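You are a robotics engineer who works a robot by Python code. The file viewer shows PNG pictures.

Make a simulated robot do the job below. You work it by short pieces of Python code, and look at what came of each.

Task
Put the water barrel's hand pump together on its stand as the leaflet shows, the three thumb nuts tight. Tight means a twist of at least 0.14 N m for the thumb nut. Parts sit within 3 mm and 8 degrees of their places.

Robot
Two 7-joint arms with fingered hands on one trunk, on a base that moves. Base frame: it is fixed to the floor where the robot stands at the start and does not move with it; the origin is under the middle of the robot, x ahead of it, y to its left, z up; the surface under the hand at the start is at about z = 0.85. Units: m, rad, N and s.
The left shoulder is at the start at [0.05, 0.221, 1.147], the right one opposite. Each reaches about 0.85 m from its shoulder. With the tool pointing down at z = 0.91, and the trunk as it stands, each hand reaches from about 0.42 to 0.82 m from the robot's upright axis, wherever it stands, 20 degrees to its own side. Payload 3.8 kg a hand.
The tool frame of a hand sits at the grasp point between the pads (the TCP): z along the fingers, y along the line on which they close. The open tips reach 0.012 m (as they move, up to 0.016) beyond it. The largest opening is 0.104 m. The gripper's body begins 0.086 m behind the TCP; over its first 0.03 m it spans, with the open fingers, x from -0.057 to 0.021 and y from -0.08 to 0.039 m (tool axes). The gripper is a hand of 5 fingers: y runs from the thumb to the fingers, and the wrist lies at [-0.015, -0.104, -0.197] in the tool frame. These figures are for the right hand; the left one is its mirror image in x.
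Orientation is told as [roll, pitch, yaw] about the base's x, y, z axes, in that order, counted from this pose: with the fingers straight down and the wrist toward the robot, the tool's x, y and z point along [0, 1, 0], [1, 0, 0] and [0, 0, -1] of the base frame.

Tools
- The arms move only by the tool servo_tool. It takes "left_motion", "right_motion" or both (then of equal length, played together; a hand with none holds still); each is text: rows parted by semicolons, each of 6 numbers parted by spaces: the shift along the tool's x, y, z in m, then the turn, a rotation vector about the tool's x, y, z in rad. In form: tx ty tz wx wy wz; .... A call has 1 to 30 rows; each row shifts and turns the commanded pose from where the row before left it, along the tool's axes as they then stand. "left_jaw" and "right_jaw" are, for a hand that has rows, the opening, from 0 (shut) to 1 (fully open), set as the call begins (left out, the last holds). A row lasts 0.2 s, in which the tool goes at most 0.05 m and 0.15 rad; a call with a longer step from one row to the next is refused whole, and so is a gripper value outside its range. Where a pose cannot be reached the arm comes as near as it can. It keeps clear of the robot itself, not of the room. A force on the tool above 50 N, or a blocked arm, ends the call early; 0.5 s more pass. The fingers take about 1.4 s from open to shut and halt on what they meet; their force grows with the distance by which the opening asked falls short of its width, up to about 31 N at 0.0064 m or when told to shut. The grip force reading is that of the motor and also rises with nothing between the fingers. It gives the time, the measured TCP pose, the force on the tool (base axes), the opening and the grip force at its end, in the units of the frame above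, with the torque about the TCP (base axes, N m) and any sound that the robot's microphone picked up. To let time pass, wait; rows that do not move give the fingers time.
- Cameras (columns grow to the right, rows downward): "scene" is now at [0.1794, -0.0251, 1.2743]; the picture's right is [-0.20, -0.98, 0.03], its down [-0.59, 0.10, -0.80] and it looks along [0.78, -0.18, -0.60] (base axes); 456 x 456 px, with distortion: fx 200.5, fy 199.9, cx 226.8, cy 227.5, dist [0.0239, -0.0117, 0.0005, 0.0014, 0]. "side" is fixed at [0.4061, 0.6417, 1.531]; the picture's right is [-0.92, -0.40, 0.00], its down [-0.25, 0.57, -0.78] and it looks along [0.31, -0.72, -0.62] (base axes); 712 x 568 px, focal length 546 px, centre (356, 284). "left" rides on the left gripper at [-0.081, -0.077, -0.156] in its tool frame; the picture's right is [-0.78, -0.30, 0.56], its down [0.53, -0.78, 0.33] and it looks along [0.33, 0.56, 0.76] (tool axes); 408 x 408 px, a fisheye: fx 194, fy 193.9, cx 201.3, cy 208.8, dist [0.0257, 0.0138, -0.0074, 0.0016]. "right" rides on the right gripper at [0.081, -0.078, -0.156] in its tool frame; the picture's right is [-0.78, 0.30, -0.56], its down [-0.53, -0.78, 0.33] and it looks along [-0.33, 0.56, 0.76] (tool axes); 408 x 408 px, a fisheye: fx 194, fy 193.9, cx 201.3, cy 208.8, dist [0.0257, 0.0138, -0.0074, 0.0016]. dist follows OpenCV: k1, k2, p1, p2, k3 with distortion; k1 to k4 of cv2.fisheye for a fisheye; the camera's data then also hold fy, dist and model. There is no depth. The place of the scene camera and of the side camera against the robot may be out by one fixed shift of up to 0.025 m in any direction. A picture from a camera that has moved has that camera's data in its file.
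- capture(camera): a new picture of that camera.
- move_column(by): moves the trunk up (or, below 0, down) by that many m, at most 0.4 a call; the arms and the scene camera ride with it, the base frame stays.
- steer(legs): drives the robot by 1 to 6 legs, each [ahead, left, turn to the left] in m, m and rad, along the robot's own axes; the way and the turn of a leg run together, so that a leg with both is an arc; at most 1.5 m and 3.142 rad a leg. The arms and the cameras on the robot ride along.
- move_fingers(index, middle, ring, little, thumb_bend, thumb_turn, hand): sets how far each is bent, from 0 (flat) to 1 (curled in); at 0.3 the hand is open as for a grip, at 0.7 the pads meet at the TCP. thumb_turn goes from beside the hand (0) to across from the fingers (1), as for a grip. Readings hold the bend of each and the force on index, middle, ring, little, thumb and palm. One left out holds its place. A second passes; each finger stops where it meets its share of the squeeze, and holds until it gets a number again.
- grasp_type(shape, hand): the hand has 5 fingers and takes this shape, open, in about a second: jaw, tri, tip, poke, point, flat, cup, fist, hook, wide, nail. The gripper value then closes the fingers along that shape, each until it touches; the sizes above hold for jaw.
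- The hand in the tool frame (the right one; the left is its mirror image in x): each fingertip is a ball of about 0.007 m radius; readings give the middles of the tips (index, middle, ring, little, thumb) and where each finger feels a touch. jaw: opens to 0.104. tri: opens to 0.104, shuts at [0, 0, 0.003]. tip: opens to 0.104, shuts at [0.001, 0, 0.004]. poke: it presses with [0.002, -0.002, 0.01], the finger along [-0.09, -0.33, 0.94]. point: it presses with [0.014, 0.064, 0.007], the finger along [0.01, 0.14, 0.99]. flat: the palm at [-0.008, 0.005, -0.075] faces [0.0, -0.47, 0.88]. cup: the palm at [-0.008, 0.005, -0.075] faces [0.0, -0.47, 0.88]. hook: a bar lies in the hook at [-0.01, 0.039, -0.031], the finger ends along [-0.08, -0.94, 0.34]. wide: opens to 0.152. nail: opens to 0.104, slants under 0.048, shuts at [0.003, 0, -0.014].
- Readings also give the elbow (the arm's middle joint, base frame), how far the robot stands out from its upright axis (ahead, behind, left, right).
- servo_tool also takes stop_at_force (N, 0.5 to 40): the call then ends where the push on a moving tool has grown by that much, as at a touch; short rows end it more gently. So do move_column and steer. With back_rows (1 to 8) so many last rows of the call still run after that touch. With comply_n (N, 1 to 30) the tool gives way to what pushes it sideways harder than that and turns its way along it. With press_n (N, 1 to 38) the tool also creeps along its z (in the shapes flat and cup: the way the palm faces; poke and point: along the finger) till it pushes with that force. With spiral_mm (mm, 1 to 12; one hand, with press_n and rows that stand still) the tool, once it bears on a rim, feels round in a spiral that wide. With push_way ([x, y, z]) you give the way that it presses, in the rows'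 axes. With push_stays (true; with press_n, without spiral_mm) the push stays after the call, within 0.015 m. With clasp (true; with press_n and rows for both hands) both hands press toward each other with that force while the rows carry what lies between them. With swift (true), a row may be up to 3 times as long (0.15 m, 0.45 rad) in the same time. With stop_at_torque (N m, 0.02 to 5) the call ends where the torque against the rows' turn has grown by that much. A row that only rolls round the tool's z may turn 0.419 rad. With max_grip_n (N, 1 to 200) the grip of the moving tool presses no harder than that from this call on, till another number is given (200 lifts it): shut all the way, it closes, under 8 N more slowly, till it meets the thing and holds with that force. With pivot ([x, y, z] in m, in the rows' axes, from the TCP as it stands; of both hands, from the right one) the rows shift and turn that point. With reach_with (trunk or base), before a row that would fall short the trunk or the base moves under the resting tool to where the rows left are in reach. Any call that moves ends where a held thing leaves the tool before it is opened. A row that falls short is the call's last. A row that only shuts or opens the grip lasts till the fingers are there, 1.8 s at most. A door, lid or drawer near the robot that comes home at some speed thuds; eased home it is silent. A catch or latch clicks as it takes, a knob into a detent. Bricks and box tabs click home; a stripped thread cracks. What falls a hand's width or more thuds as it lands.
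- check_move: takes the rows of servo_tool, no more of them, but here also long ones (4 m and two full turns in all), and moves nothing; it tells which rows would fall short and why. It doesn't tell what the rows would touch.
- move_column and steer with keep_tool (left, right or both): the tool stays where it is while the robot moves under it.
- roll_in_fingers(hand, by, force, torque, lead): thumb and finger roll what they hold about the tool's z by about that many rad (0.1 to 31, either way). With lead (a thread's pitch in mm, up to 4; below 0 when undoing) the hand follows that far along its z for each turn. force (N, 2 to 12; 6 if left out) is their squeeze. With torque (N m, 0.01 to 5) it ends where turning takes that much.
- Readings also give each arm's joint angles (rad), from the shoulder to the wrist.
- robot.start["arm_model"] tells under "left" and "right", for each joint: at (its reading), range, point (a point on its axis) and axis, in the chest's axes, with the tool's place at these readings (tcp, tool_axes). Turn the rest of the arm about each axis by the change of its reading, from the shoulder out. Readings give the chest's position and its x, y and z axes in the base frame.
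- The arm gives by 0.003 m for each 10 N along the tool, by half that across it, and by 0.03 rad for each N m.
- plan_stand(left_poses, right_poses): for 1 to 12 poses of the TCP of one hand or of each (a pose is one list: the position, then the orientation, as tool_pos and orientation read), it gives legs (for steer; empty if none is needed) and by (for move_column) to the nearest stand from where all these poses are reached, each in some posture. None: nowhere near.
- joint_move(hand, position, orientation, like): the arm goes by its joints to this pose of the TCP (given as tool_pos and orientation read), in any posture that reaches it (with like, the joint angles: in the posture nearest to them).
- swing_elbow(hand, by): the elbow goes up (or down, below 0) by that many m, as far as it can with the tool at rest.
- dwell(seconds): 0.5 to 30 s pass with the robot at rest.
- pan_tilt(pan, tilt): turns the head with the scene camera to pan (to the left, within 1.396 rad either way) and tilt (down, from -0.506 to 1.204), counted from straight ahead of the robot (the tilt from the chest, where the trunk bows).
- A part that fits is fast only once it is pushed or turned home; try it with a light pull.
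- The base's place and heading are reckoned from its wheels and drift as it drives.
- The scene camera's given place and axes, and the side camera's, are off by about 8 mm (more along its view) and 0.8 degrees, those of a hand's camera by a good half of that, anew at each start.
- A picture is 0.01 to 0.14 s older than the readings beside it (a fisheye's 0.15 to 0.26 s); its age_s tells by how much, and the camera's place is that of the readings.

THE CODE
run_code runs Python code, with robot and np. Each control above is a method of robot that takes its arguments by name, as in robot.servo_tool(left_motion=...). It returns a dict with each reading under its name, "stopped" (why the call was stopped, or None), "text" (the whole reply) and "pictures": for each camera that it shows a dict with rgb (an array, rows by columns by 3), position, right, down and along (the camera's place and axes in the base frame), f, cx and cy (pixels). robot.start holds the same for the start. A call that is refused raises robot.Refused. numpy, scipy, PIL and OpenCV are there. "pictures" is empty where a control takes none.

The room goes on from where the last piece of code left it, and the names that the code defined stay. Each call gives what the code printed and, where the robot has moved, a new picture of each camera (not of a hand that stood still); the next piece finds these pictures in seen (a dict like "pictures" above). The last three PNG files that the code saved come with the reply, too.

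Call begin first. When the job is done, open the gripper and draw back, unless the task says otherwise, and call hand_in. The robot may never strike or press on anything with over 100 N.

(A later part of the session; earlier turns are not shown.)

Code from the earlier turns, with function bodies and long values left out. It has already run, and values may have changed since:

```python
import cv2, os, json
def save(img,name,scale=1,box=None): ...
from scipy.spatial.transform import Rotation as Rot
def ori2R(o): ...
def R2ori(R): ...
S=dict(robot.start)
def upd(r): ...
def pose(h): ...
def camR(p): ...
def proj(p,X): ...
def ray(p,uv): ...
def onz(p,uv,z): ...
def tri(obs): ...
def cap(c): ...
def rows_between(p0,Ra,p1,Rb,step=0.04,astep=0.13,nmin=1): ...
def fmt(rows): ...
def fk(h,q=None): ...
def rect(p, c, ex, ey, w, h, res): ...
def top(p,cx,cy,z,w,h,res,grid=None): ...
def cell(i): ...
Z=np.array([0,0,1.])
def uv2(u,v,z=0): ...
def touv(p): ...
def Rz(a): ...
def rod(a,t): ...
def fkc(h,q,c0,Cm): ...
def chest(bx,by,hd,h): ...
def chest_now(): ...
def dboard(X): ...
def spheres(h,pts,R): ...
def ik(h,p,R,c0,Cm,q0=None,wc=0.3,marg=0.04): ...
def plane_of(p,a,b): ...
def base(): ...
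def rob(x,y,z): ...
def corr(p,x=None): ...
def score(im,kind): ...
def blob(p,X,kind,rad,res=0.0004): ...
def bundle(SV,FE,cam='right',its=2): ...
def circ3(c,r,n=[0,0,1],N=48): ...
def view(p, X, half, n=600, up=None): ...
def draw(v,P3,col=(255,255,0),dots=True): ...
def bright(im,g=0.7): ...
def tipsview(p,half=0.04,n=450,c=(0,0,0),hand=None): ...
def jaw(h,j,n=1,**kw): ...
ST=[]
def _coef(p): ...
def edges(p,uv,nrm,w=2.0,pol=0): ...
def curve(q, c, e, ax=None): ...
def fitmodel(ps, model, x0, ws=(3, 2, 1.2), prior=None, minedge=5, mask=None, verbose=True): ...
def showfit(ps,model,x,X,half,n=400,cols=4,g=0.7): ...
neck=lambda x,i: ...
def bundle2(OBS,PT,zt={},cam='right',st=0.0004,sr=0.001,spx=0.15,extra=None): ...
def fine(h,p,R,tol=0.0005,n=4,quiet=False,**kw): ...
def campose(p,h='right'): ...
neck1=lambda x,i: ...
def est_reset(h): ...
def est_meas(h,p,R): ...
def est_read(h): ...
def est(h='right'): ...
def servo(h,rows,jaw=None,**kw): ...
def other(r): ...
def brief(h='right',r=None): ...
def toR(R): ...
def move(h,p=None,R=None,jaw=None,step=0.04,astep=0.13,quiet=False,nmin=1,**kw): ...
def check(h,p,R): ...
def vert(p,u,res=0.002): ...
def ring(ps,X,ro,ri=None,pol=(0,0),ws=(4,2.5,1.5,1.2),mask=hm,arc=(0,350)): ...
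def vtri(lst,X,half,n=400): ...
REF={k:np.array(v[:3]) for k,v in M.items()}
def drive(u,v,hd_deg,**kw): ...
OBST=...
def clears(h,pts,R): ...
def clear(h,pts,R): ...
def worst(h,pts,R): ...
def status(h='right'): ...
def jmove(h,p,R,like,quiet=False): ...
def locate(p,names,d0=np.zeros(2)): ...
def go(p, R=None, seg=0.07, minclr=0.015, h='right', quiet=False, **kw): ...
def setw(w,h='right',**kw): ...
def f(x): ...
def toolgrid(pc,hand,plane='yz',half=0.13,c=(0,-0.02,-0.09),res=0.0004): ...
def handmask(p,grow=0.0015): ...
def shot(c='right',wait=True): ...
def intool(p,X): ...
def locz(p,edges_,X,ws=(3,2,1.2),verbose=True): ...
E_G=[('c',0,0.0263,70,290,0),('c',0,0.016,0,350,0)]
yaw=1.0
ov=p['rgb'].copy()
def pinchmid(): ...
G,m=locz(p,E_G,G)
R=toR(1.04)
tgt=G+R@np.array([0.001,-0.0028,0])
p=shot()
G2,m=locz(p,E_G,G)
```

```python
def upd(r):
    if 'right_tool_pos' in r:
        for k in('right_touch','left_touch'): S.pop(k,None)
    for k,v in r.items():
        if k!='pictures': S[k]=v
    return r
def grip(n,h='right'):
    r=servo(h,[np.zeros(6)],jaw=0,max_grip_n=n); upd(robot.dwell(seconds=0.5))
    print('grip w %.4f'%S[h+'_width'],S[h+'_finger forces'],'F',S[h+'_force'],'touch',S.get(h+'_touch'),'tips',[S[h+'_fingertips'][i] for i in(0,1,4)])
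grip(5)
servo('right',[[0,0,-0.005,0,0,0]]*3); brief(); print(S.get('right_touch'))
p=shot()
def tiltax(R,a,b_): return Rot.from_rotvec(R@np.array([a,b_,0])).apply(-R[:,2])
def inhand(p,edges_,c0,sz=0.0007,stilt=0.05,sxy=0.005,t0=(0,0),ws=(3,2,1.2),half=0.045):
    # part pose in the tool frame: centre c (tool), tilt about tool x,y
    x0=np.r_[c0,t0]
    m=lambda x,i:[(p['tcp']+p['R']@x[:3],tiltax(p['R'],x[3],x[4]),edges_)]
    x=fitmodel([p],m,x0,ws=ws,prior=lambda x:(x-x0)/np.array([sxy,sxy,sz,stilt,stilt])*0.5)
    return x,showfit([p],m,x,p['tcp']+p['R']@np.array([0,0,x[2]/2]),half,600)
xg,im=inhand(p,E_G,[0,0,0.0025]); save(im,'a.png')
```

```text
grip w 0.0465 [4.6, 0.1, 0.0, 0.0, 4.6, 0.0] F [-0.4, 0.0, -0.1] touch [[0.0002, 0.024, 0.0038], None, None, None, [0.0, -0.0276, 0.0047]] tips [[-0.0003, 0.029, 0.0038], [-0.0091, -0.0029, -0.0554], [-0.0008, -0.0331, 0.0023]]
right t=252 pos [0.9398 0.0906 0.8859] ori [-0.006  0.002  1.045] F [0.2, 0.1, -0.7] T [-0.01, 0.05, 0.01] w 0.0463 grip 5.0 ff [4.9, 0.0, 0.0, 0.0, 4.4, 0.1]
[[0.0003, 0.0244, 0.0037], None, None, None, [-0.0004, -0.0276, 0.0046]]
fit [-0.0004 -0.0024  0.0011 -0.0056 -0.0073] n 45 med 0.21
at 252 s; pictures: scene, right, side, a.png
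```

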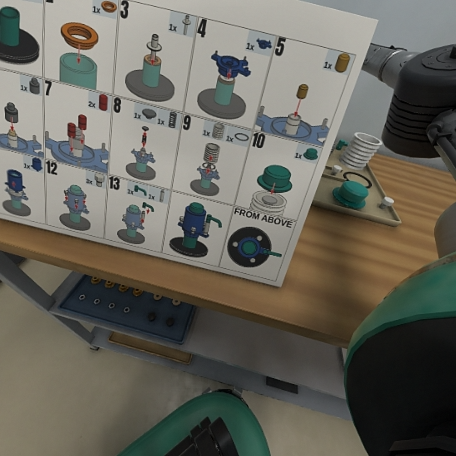

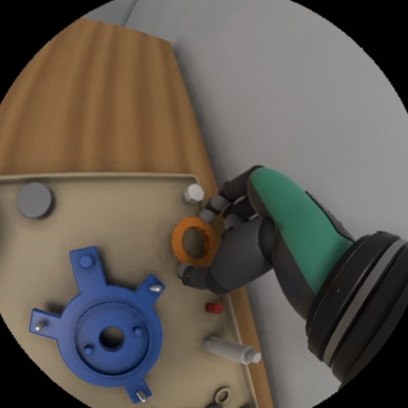

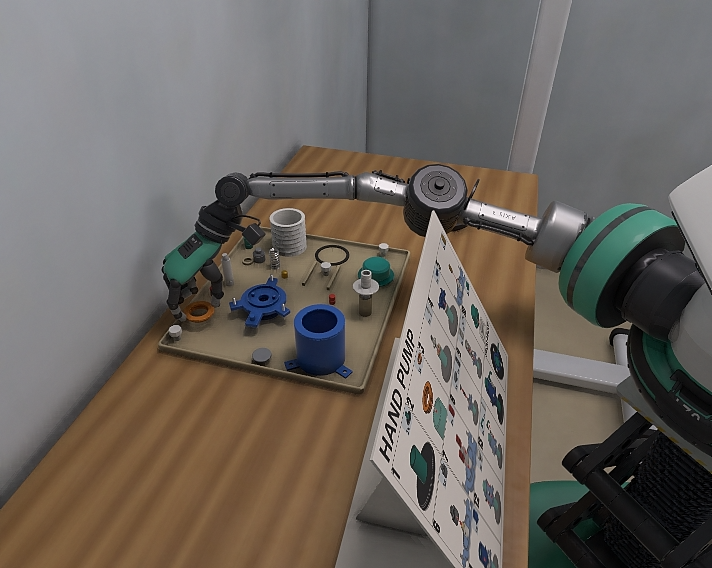

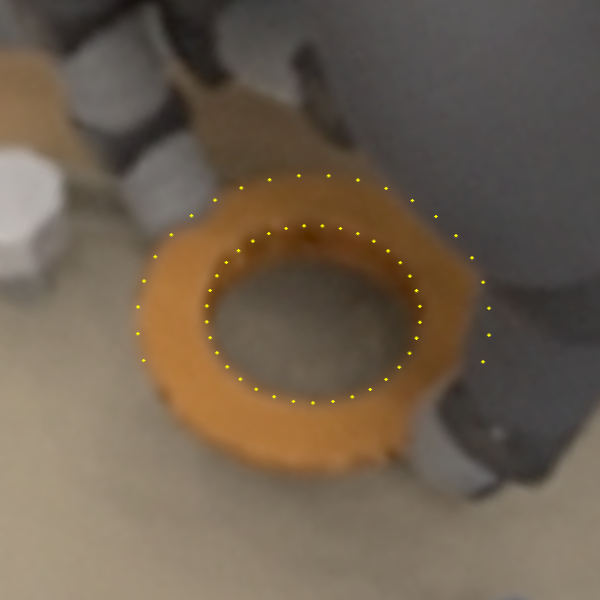

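```python
R=est()[1]
go(est()[0]+[-0.005,0,0.04],R,minclr=0.0); go([0.87,0.04,1.0],0.95,minclr=0.0); go([0.76,-0.06,1.08],0.9)
drive(0.035,-0.18,15); brief(); status()
p=shot(); 
E_N=[('c',0,0.0269,0,350,-1),('c',0,0.0214,0,350,1)]
N,m=locz(p,E_N,REF['neck'],ws=(5,3,2,1.2)); print(N-REF['neck'])
save(showfit([p],m,N[:2],N,0.07,500),'a.png')
```

```text
at [0.9349 0.0911 0.9253] [-0.005  0.001  1.041] clr ('wall', 19, 0.011) q [-0.822, 2.288, 0.852, 0.466, 2.403, -1.121, -0.648]
at [0.8693 0.0405 0.9999] [ 0.001 -0.     0.949] clr ('wall', 19, 0.047) q [-0.199, 1.984, 0.637, 1.133, 1.993, -1.159, -0.209]
at [ 0.7603 -0.0606  1.0816] [-0.003  0.001  0.901] clr ('pump', 6, 0.103) q [0.431, 1.611, 0.681, 1.574, 1.583, -1.724, 0.051]
base [ 0.0382 -0.1782] 13.974537128154436 None [0.503, 0.376, 0.68, 0.584]
right t=261 pos [ 0.6809 -0.4771  1.0827] ori [ 0.001 -0.001  0.365] F [0.7, -0.5, -0.8] T [-0.01, 0.03, 0.01] w 0.0460 grip 5.0 ff [4.4, 0.0, 0.1, 0.1, 3.9, 0.1]
right q [0.433, 1.607, 0.682, 1.574, 1.585, -1.724, 0.051] elbow uv [ 0.276 -0.647] z 1.043 clr ('pole', 6, 0.135) chest z 1.0236
fit [ 0.6591 -0.4486] n 70 med 0.11
[0.0004 0.0025 0.    ]
at 261 s; pictures: scene, right, left, side, a.png
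```

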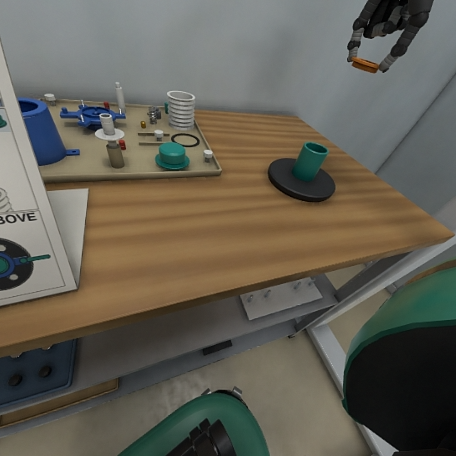

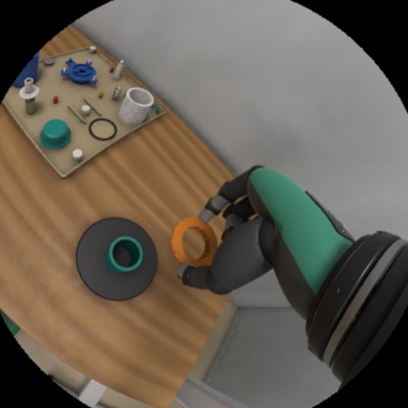

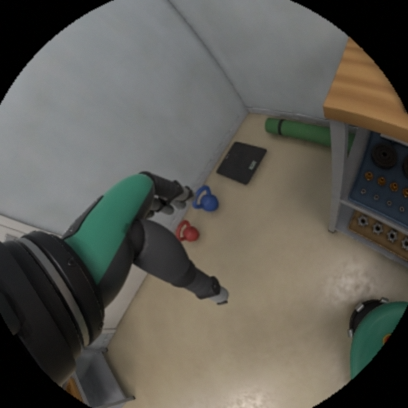

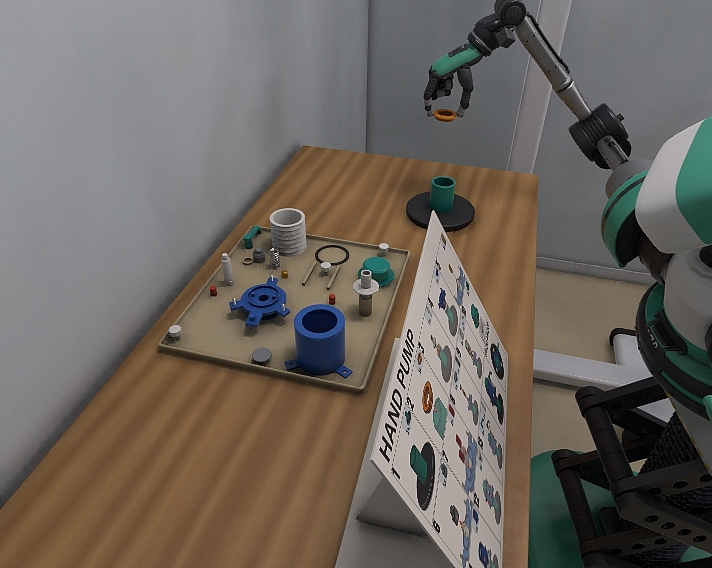

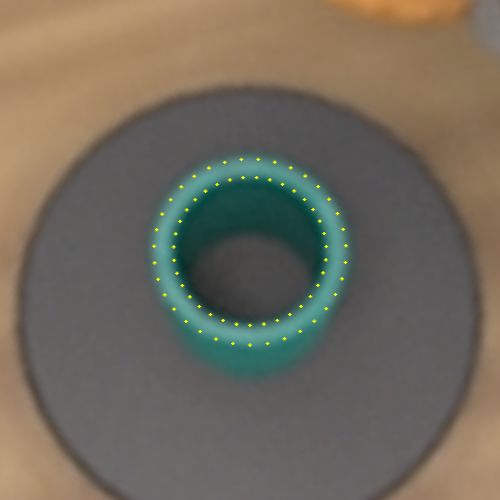

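```python
for q_ in ST: q_['mask']=handmask(q_)
md=lambda x,i:[(np.r_[x[:2],0],Z,[('c',x[2],x[3],100,260,1),('c',x[2],x[3],60,100,1),('c',x[2],x[3],260,300,1),('c',x[4],0.0269,-70,70,0),('c',0.936,0.0269,0,350,-1),('c',0.936,0.0214,0,350,1)])]
xd=fitmodel(ST,md,[*REF['neck'][:2],0.868,0.074,0.868],ws=(6,4,2,1.2))
save(showfit(ST[:4],md,xd,REF['neck']-[0,0,0.05],0.09),'a.png')
yaw=0.5; R=toR(yaw); off=np.array([-0.0007,-0.0018,0.002])
go(N+[0,0,0.06]-R@off,R); p=shot(); N,m=locz(p,E_N,N); print(N)
xg,im=inhand(p,E_G,off); 
go(N+[0,0,0.018]-R@off,R); p=shot(); 
save(np.hstack([im,showfit([p],m,N[:2],N,0.045,600)]),'b.png')
```

```text
fit [ 0.6586 -0.451   0.8656  0.0798  0.873 ] n 721 med 0.25
at [ 0.6606 -0.4465  0.9989] [0.002 0.001 0.501] clr ('table', 6, 0.057) q [0.422, 1.267, 0.737, 1.854, 1.431, -1.806, 0.01]
fit [ 0.6601 -0.4487] n 50 med 0.18
[ 0.6601 -0.4487  0.9361]
fit [-0.0007 -0.002   0.0018 -0.0286  0.044 ] n 43 med 0.22
at [ 0.6605 -0.4487  0.9566] [0.002 0.001 0.501] clr ('table', 6, 0.04) q [0.358, 1.126, 0.782, 1.923, 1.333, -1.812, -0.037]
at 264 s; pictures: scene, right, side, a.png, b.png
```

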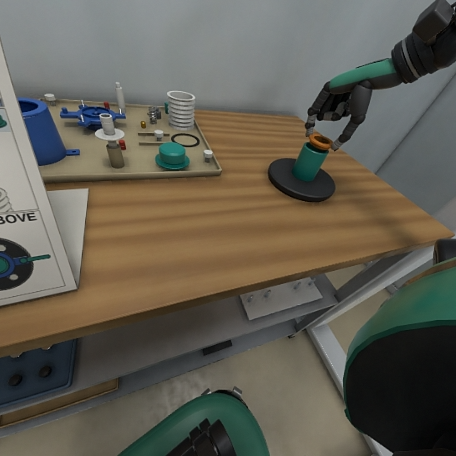

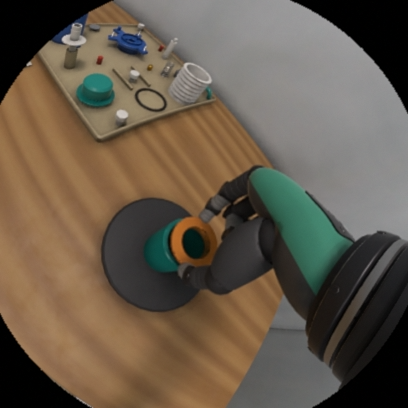

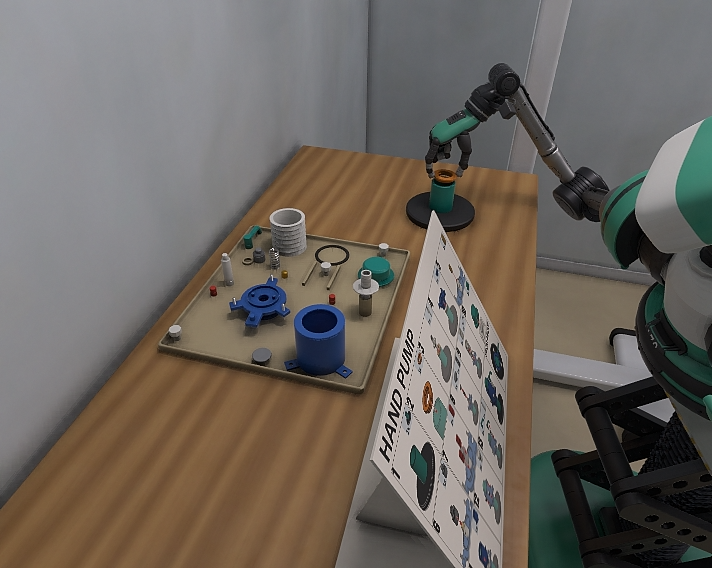

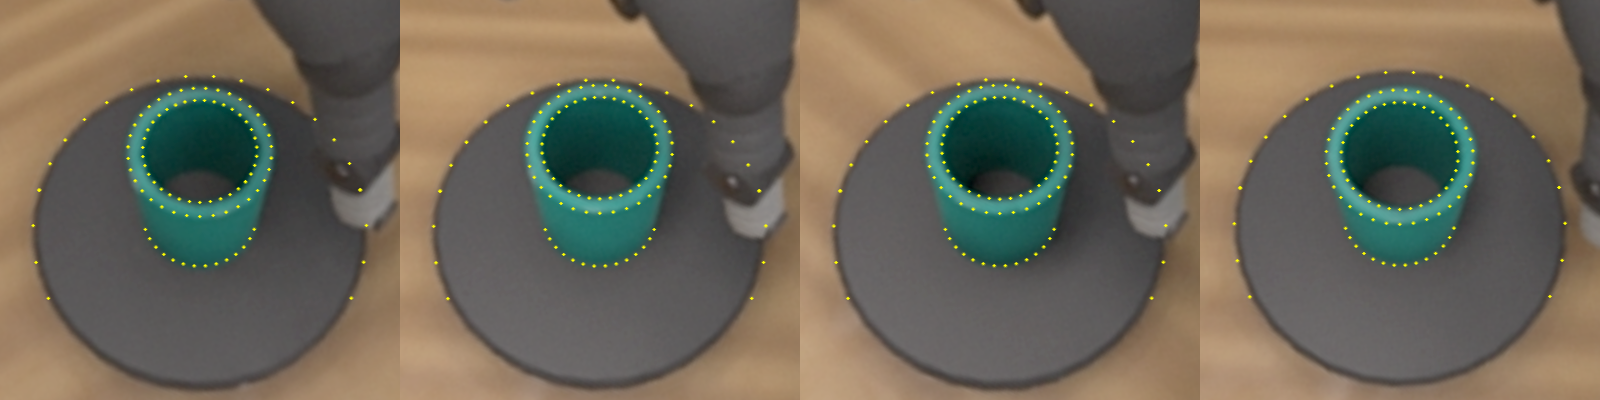

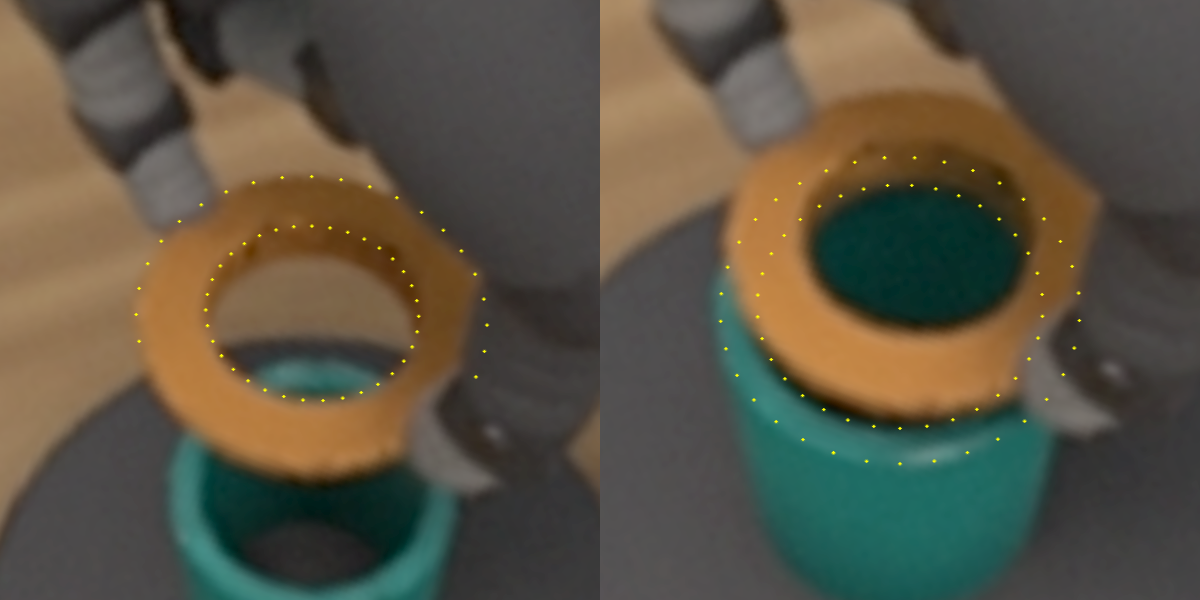

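```python
E_S=[('c',0.8656,0.0798,55,305,1,30),('c',0.873,0.0269,-70,70,0,14),('s',0.878,0.925,0.0269,1,0),('s',0.878,0.925,0.0269,-1,0)]
def stand(p,N,extra=[],ws=(3,2,1.2),verbose=False):
    X,m=locz(p,E_S+extra,np.r_[N[:2],0],ws=ws,verbose=verbose); return np.r_[X[:2],0.936],m
for q_ in ST: print(np.round((stand(q_,REF['neck'])[0]-locz(q_,E_N,REF['neck'],verbose=False)[0])*1000,1),end=' ')
for it in range(2):
    N,m=stand(p,N,[('c',0.936,0.0269,-80,80,-1)]); xg,im=inhand(p,E_G,off,stilt=0.02,sz=0.0003)
    e=intool(p,N)-xg[:3]; print('err tool mm',e*1000)
    if np.hypot(e[0],e[1])<0.0005: break
    servo('right',[[e[0],e[1],0,0,0,0]]); p=shot()
r=servo('right',[[0,0,0.002,0,0,0]]*9,stop_at_force=2.5); p=shot(); brief(); print(S.get('right_touch'))
xg,im=inhand(p,E_G,off,sz=0.003); print('gasket top',p['tcp']+p['R']@xg[:3]); save(im,'a.png')
```

```text
[ 0.   0.1 -0.1] [ 0.2  0.1 -0.1] [ 0.2  0.1 -0.1] [ 0.2 -0.  -0.1] [ 0.1 -0.  -0.1] [-0.   0.3 -0.1] [ 0.2  0.1 -0.1] fit [-0.0013 -0.0018  0.002  -0.0065 -0.0052] n 45 med 0.16
err tool mm [ 2.0866  2.4133 18.316 ]
fit [-0.0013 -0.0018  0.0019 -0.0098 -0.0105] n 45 med 0.21
err tool mm [ 0.5284 -0.9457 18.4947]
   >> stopped in row 7 (right hand): the force on the tool changed by as much as was asked; the commanded pose now lies on the row's line, as far along as the tool got
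right t=269 pos [ 0.6614 -0.4462  0.9485] ori [-0.003 -0.003  0.5  ] F [0.8, 1.7, 4.0] T [-0.04, 0.07, -0.04] w 0.0392 grip 4.7 ff [4.6, 0.0, 0.0, 0.1, 4.3, 0.0]
[[0.0, 0.0217, 0.0034], None, None, None, [-0.0003, -0.029, 0.0094]]
fit [-0.0006 -0.0063  0.0014 -0.0924  0.0103] n 32 med 0.17
gasket top [ 0.6562 -0.4498  0.9471]
at 269 s; pictures: scene, right, side, a.png
```

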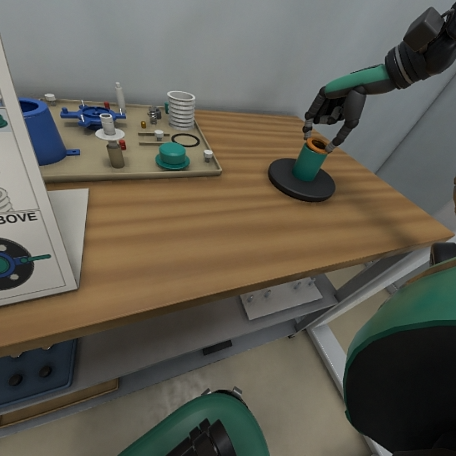

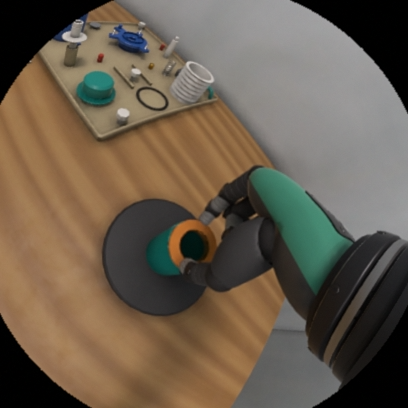

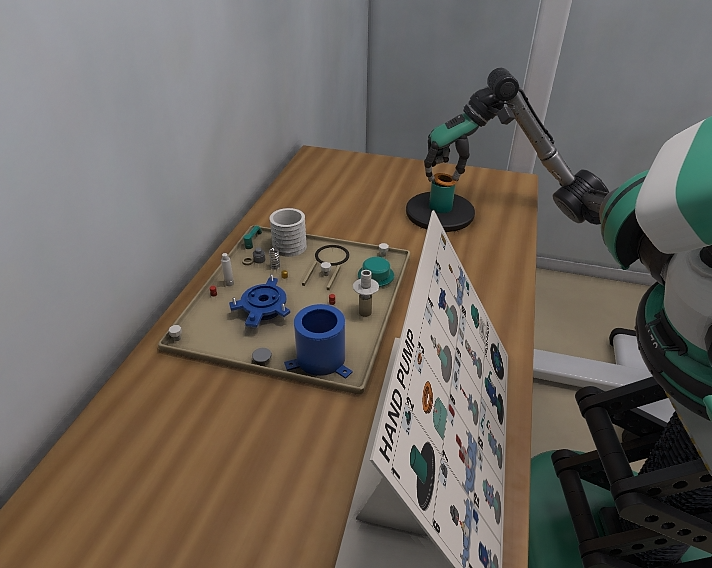

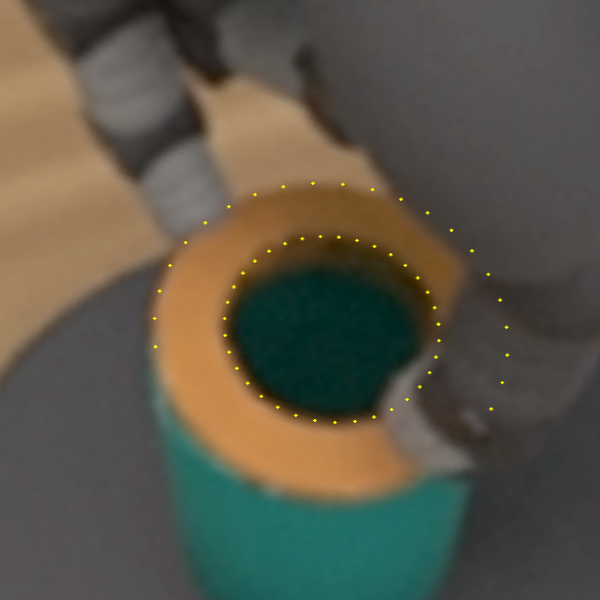

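```python
servo('right',[[0,0,-0.0007,0,0,0]]); setw(0.066,n=3); brief()
servo('right',[[0,0,-0.01,0,0,0]]*2); p=shot(); ps_=shot('scene',False); sdp=shot('side',False)
def freefit(ps,edges_,X,stilt=0.3,sz=0.01,ws=(3,2,1.2)):
    x0=np.r_[X,0,0]
    m=lambda x,i:[(x[:3],Rot.from_rotvec([x[3],x[4],0]).apply(Z),edges_)]
    x=fitmodel(ps,m,x0,ws=ws,prior=lambda x:(x-x0)/np.array([0.01,0.01,sz,stilt,stilt])*0.5); return x,m
x,m=freefit([p],E_G,N+[0,0,0.005]); print('rel',x[:3]-stand(p,N)[0])
save(np.hstack([showfit([p],m,x,N,0.045,500),bright(view(ps_,N,0.05,500)['rgb']),bright(view(sdp,N,0.05,500)['rgb'])]),'a.png')
```

```text
right t=271 pos [ 0.6613 -0.4466  0.9486] ori [-0.003 -0.003  0.5  ] F [1.1, 0.4, 0.3] T [0.02, 0.02, 0.01] w 0.0667 grip 0.1 ff [0.0, 0.0, 0.0, 0.0, 0.0, 0.0]
fit [ 0.6582 -0.4478  0.9414  0.0108 -0.0015] n 52 med 0.19
rel [-0.0011 -0.0001  0.0054]
at 273 s; pictures: scene, right, side, a.png
```

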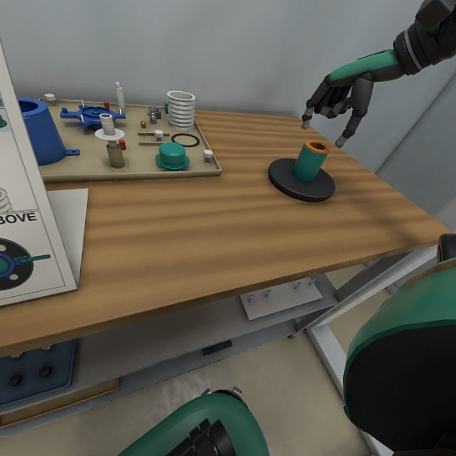

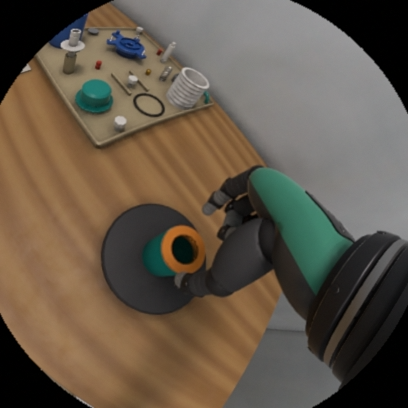

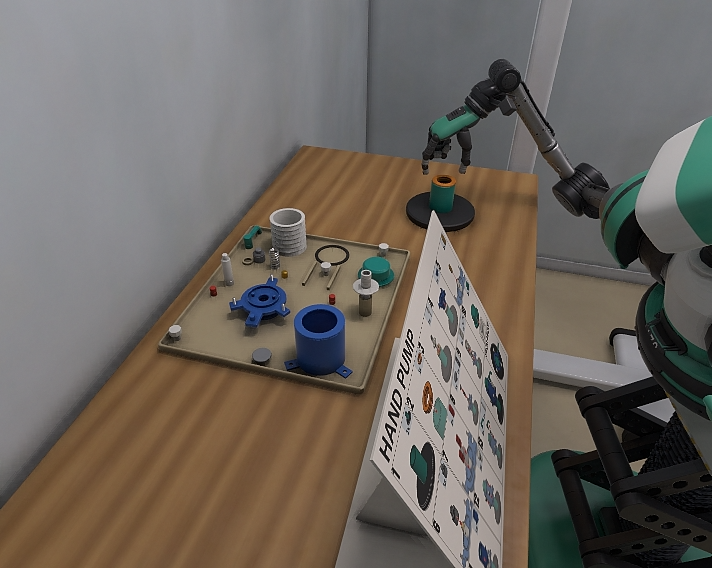

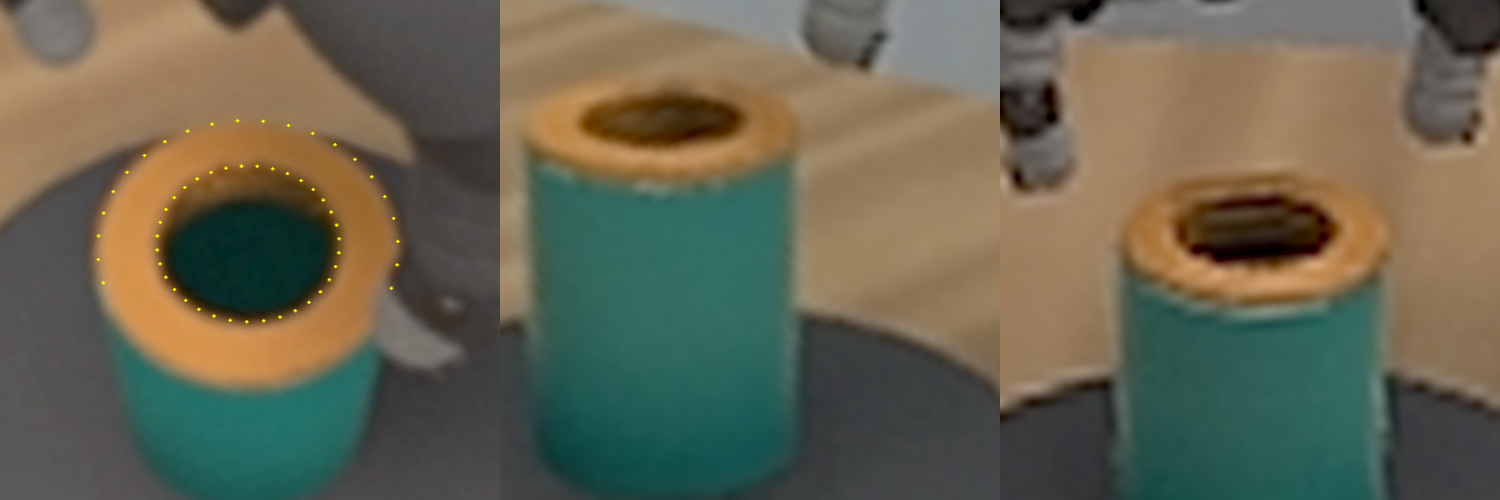

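```python
setw(0.029); N,_=stand(shot(),N)
move('right',N+[0,0,0.022],0.5,step=0.01)
r=servo('right',[[0,0,0.002,0,0,0]]*7,stop_at_force=2); p=shot(); brief(); print(S.get('right_touch'))
r=servo('right',[np.zeros(6)]*6,press_n=10); p=shot(); brief(); print(S.get('right_touch'),S['right_fingertips'])
servo('right',[[0,0,-0.01,0,0,0]]*3); setw(0.08)
p=shot(); N,_=stand(p,N); x,m=freefit([p],E_G,N+[0,0,0.004]); print('rel',x[:3]-N)
```

```text
right t=275 pos [ 0.6598 -0.4483  0.9581] ori [0.    0.001 0.5  ] F [-0.7, -0.2, -0.4] T [-0.01, 0.01, 0.01] w 0.0284 grip 0.0 ff [0.0, 0.1, 0.0, 0.1, 0.1, 0.0]
   >> stopped in row 6 (right hand): the force on the tool changed by as much as was asked; the commanded pose now lies on the row's line, as far along as the tool got
right t=278 pos [ 0.6597 -0.4496  0.9519] ori [0.002 0.002 0.5  ] F [-0.8, 1.0, 1.0] T [0.02, -0.02, 0.0] w 0.0290 grip 0.1 ff [0.8, 0.0, 0.0, 0.1, 0.0, 0.1]
[[0.0033, 0.0234, 0.012], None, None, None, None]
right t=280 pos [ 0.6597 -0.4499  0.9511] ori [ 0.    -0.011  0.499] F [0.7, -0.9, 11.4] T [0.1, -0.16, -0.03] w 0.0282 grip 0.1 ff [9.1, 0.0, 0.0, 0.0, 1.8, 0.1]
[[0.0032, 0.0226, 0.0126], None, None, None, [-0.0035, -0.0248, 0.0117]] [[0.0, 0.021, 0.005], [-0.009, -0.0046, -0.0476], [-0.0248, -0.0071, -0.0549], [-0.0361, -0.0078, -0.0619], [0.0001, -0.0231, 0.0038]]
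fit [ 0.6583 -0.4486  0.9429  0.0146  0.0293] n 57 med 0.16
rel [-0.0022 -0.      0.0069]
at 282 s; pictures: scene, right, side
```

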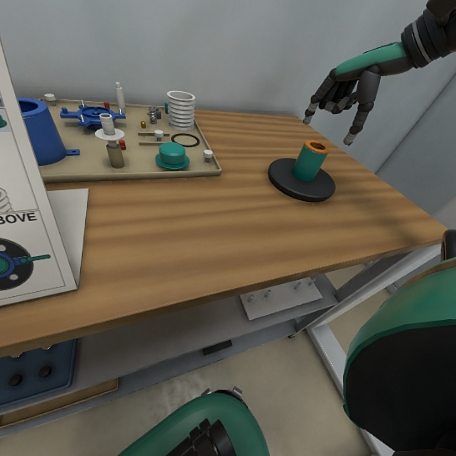

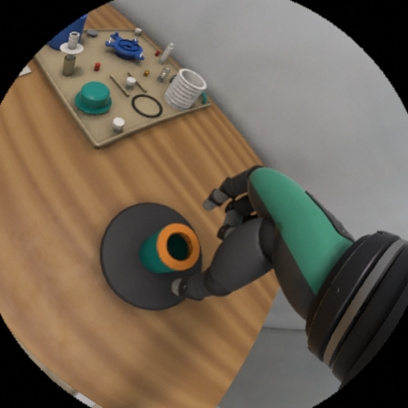

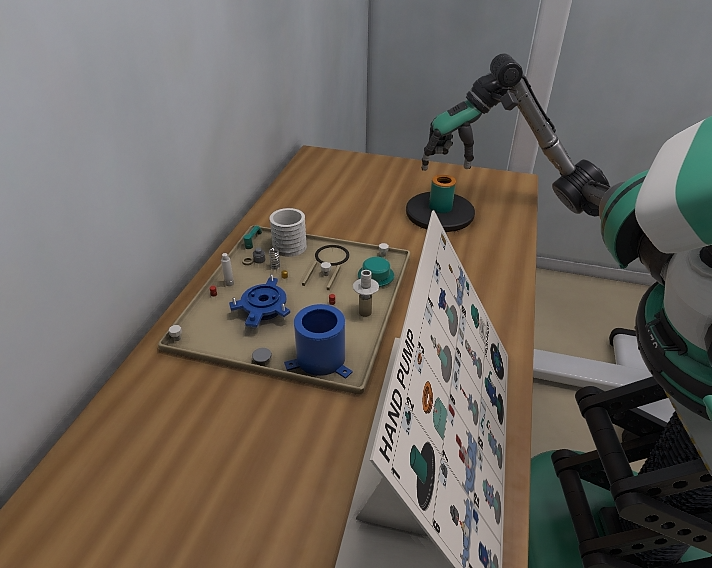

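```python
OBST['pump']=(N[:2].copy(),0.03,0.94); DR=N-REF['neck']
go([0.70,-0.36,1.04],0.7); upd(robot.grasp_type(shape='tri',hand='right')); setw(0.04)
del OBST['tube']
T=REF['tubetop']+np.r_[DR[:2],0]
go([0.73,-0.16,1.03],1.3); TS=[shot()]
go(T+[0,0,0.04],1.3); TS.append(shot()); status()
mt=lambda x,i:[(np.r_[x[:2],0],Z,[('c',x[2],x[4],95,265,-1),('c',x[2],x[5],0,350,1),('c',x[3],0.0231,-130,130,-1),('s',x[3]+0.008,x[2]-0.002,x[4],1,0),('s',x[3]+0.008,x[2]-0.002,x[4],-1,0)])]
xt=fitmodel(TS,mt,[*T[:2],0.9485,0.9187,0.009,0.006])
save(showfit(TS,mt,xt,T-[0,0,0.03],0.06,600),'a.png')
```

```text
at [ 0.7002 -0.3599  1.0404] [-0.004  0.004  0.703] clr ('table', 6, 0.09) q [0.34, 1.826, 0.431, 1.663, 1.946, -1.344, -0.086]
at [ 0.7293 -0.1608  1.0293] [-0.005 -0.003  1.3  ] clr ('pole', 6, 0.16) q [-0.374, 2.321, 0.862, 1.326, 2.464, -1.169, -0.616]
at [ 0.6826 -0.0494  0.9883] [ 0.003 -0.001  1.298] clr ('board', 17, 0.064) q [-0.529, 2.433, 1.035, 1.484, 2.292, -0.986, -0.318]
right q [-0.531, 2.433, 1.035, 1.485, 2.292, -0.984, -0.318] elbow uv [ 0.41  -0.489] z 1.159 clr ('board', 17, 0.064) chest z 1.0243
fit [ 0.6799 -0.0498  0.9499  0.9196  0.0093  0.0063] n 178 med 0.16
at 294 s; pictures: scene, right, side, a.png
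```

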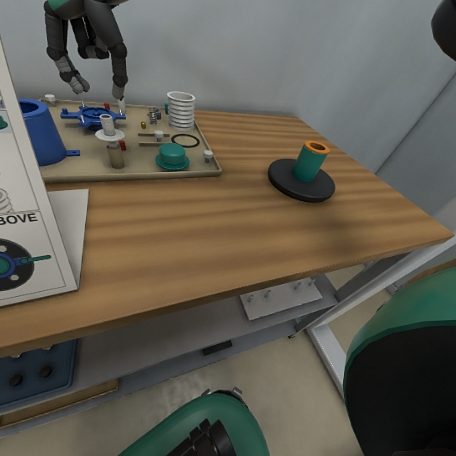

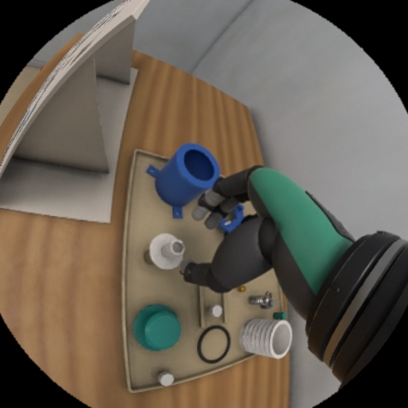

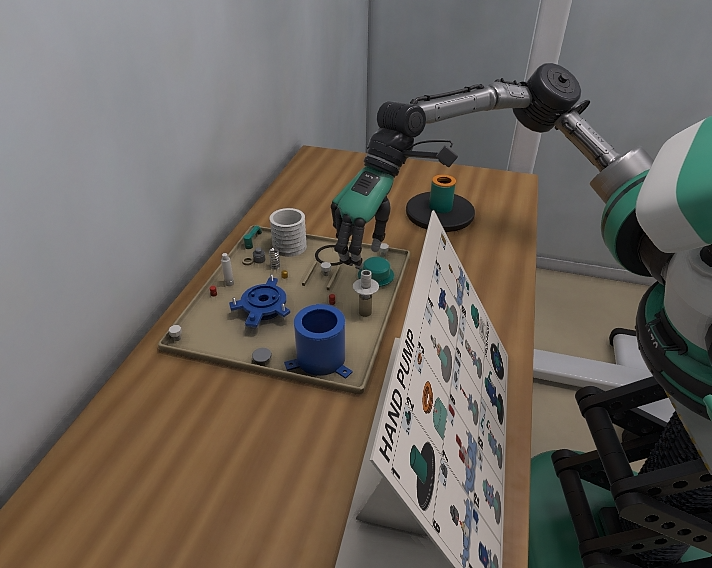

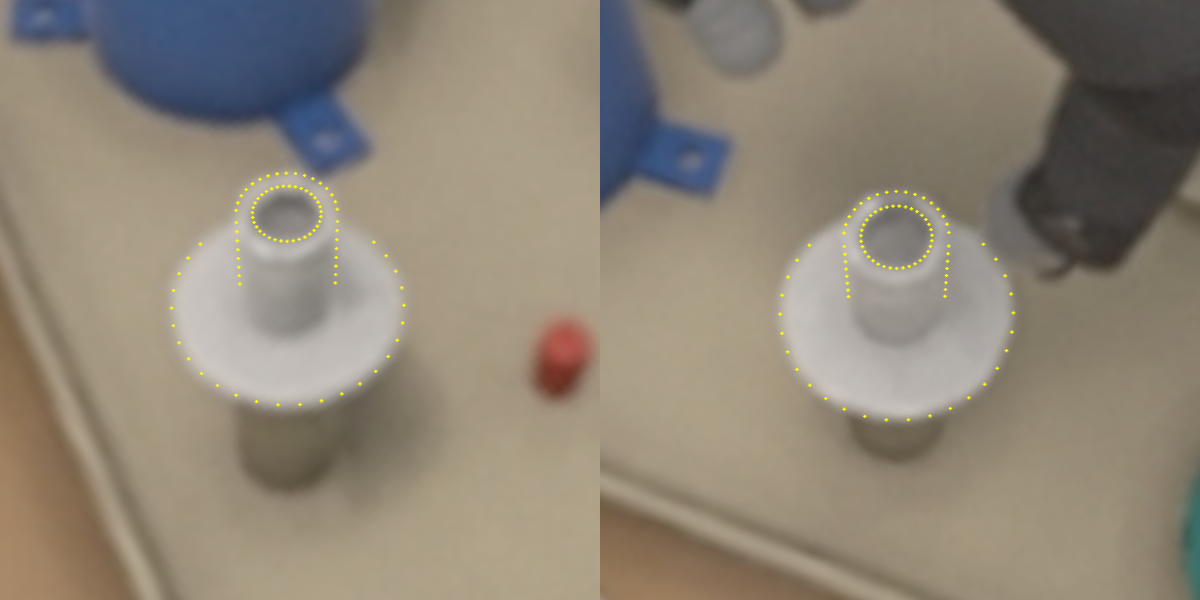

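```python
E_T=[('c',0,0.0092,95,265,-1),('c',0,0.0062,0,350,1),('c',-0.0300,0.0231,-130,130,-1),('s',-0.022,-0.002,0.0092,1,0),('s',-0.022,-0.002,0.0092,-1,0)]
def centre(X,edges_,want,R,tol=0.0005,n=3,ws=(3,2,1.2),**kw):
    # shift the tool sideways until the part's axis lies at tool xy = want
    for it in range(n+1):
        p=shot(); X,m=locz(p,edges_,X,ws=ws,verbose=False); e=intool(p,X)[:2]-np.array(want)
        print('  off mm',np.round(e*1000,1),'dz %.4f'%intool(p,X)[2])
        if np.hypot(*e)<tol or it==n: break
        servo('right',[[e[0],e[1],0,0,0,0]],**kw)
    return X,p,m
T=np.r_[xt[:2],0.9492]; R=toR(1.3); want=[-0.0003,0.0008]
move('right',np.r_[T[:2],0.965]-R@np.r_[want,0],R,step=0.012)
T,p,m=centre(T,E_T,want,R,tol=0.001,n=1)
move('right',np.r_[est()[0][:2],0.9405],R,step=0.005,stop_at_force=2.5)
setw(0.028)
T,p,m=centre(T,E_T,want,R)
im1=showfit([p],m,T[:2],T-[0,0,0.02],0.05,600)
grip(8)
r=servo('right',[[0,0,-0.004,0,0,0]]*5,stop_at_force=5); brief()
p=shot(); xtb,im=inhand(p,E_T,[want[0],want[1],-0.0087]); save(np.hstack([im1,im]),'a.png')
```

```text
right t=294 pos [ 0.6797 -0.0505  0.9656] ori [-0.002 -0.001  1.3  ] F [0.2, -0.1, 0.0] T [0.01, 0.03, -0.03] w 0.0415 grip 0.1 ff [0.1, 0.0, 0.0, 0.1, 0.0, 0.0]
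  off mm [ 1.  -0.5] dz 0.0172
  off mm [-0.   0.8] dz 0.0178
right t=298 pos [ 0.6783 -0.0507  0.9403] ori [ 0.001 -0.     1.299] F [0.2, -0.2, -0.2] T [-0.03, 0.01, 0.01] w 0.0415 grip 0.1 ff [0.1, 0.1, 0.0, 0.0, 0.0, 0.1]
  off mm [-0.5  1. ] dz -0.0089
  off mm [-0.5  1. ] dz -0.0089
  off mm [-0.3 -0.5] dz -0.0087
  off mm [0.8 0.6] dz -0.0086
grip w 0.0127 [4.0, 3.7, 0.1, 0.0, 6.3, 0.0] F [0.1, 0.6, -0.3] touch [[0.0065, 0.0085, 0.0043], [-0.0055, 0.006, 0.0043], None, None, [0.0014, -0.0083, 0.0025]] tips [[0.0092, 0.0132, 0.0034], [-0.0092, 0.0088, 0.0028], [0.0014, -0.0129, 0.002]]
right t=306 pos [ 0.6803 -0.0502  0.9604] ori [0.002 0.    1.299] F [0.3, 0.4, 0.6] T [0.0, 0.02, 0.0] w 0.0109 grip 7.7 ff [3.8, 3.7, 0.0, 0.1, 5.7, 0.0]
fit [ 0.0013  0.0007 -0.0088  0.0003 -0.0177] n 32 med 0.12
at 306 s; pictures: scene, right, side, a.png
```

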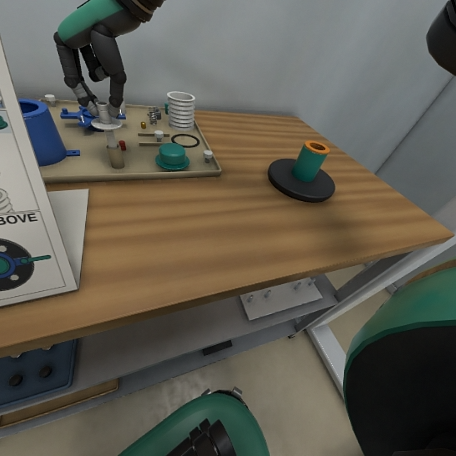

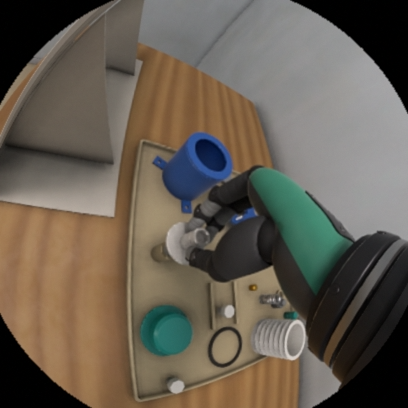

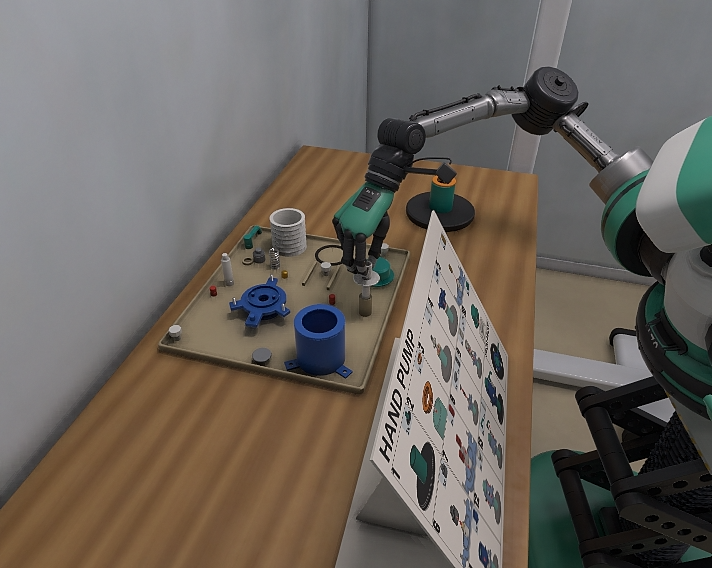

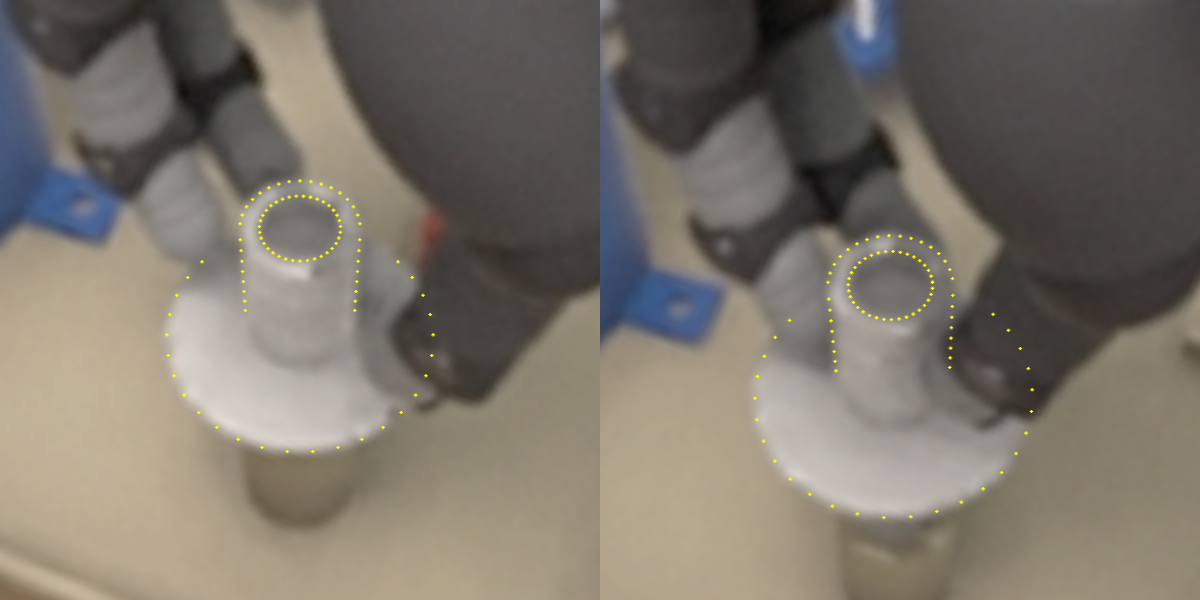

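```python
r=servo('right',[[0,0,-0.006,0,0,0]]*7,stop_at_force=5); brief()
go(est()[0]+[0.01,-0.02,0.05],1.3); go([0.68,-0.30,1.06],0.8); go(np.r_[N[:2],1.05],0.5); status()
p=shot(); ps_=shot('scene',False); sdp=shot('side',False)
xtb,im=inhand(p,E_T,xtb[:3],sz=0.0005); N,m=stand(p,N); print(N,S['right_finger forces'],S.get('right_touch'))
X=p['tcp']-[0,0,0.05]
save(np.hstack([im,bright(view(ps_,X,0.09,600)['rgb']),bright(view(sdp,X,0.09,600)['rgb'])]),'a.png')
```

```text
right t=308 pos [ 0.6797 -0.0491  1.0023] ori [ 0.002 -0.     1.3  ] F [-0.2, -0.7, 0.5] T [0.01, -0.04, 0.02] w 0.0108 grip 7.9 ff [4.2, 3.8, 0.0, 0.1, 6.3, 0.0]
at [ 0.6894 -0.0736  1.051 ] [ 0.001 -0.001  1.299] clr ('board', 19, 0.1) q [-0.475, 2.44, 1.086, 1.351, 2.344, -1.15, -0.372]
at [ 0.6782 -0.2992  1.0599] [-0.     0.005  0.804] clr ('board', 19, 0.125) q [-0.005, 1.854, 0.855, 1.714, 1.955, -1.388, -0.012]
at [ 0.6599 -0.4493  1.0487] [-0.002  0.003  0.498] clr ('table', 6, 0.109) q [0.22, 1.475, 0.911, 1.744, 1.588, -1.749, 0.03]
right q [0.22, 1.475, 0.911, 1.744, 1.588, -1.749, 0.03] elbow uv [ 0.275 -0.65 ] z 1.006 clr ('table', 6, 0.109) chest z 1.0243
fit [ 0.0016 -0.0002 -0.0088 -0.0064  0.0077] n 37 med 0.10
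[ 0.6593 -0.4487  0.936 ] [3.8, 2.5, 0.1, 0.1, 4.1, 0.0] [[0.0058, 0.0084, 0.0046], [-0.0044, 0.0076, 0.0035], None, None, [0.0011, -0.0074, 0.0034]]
at 317 s; pictures: scene, right, side, a.png
```

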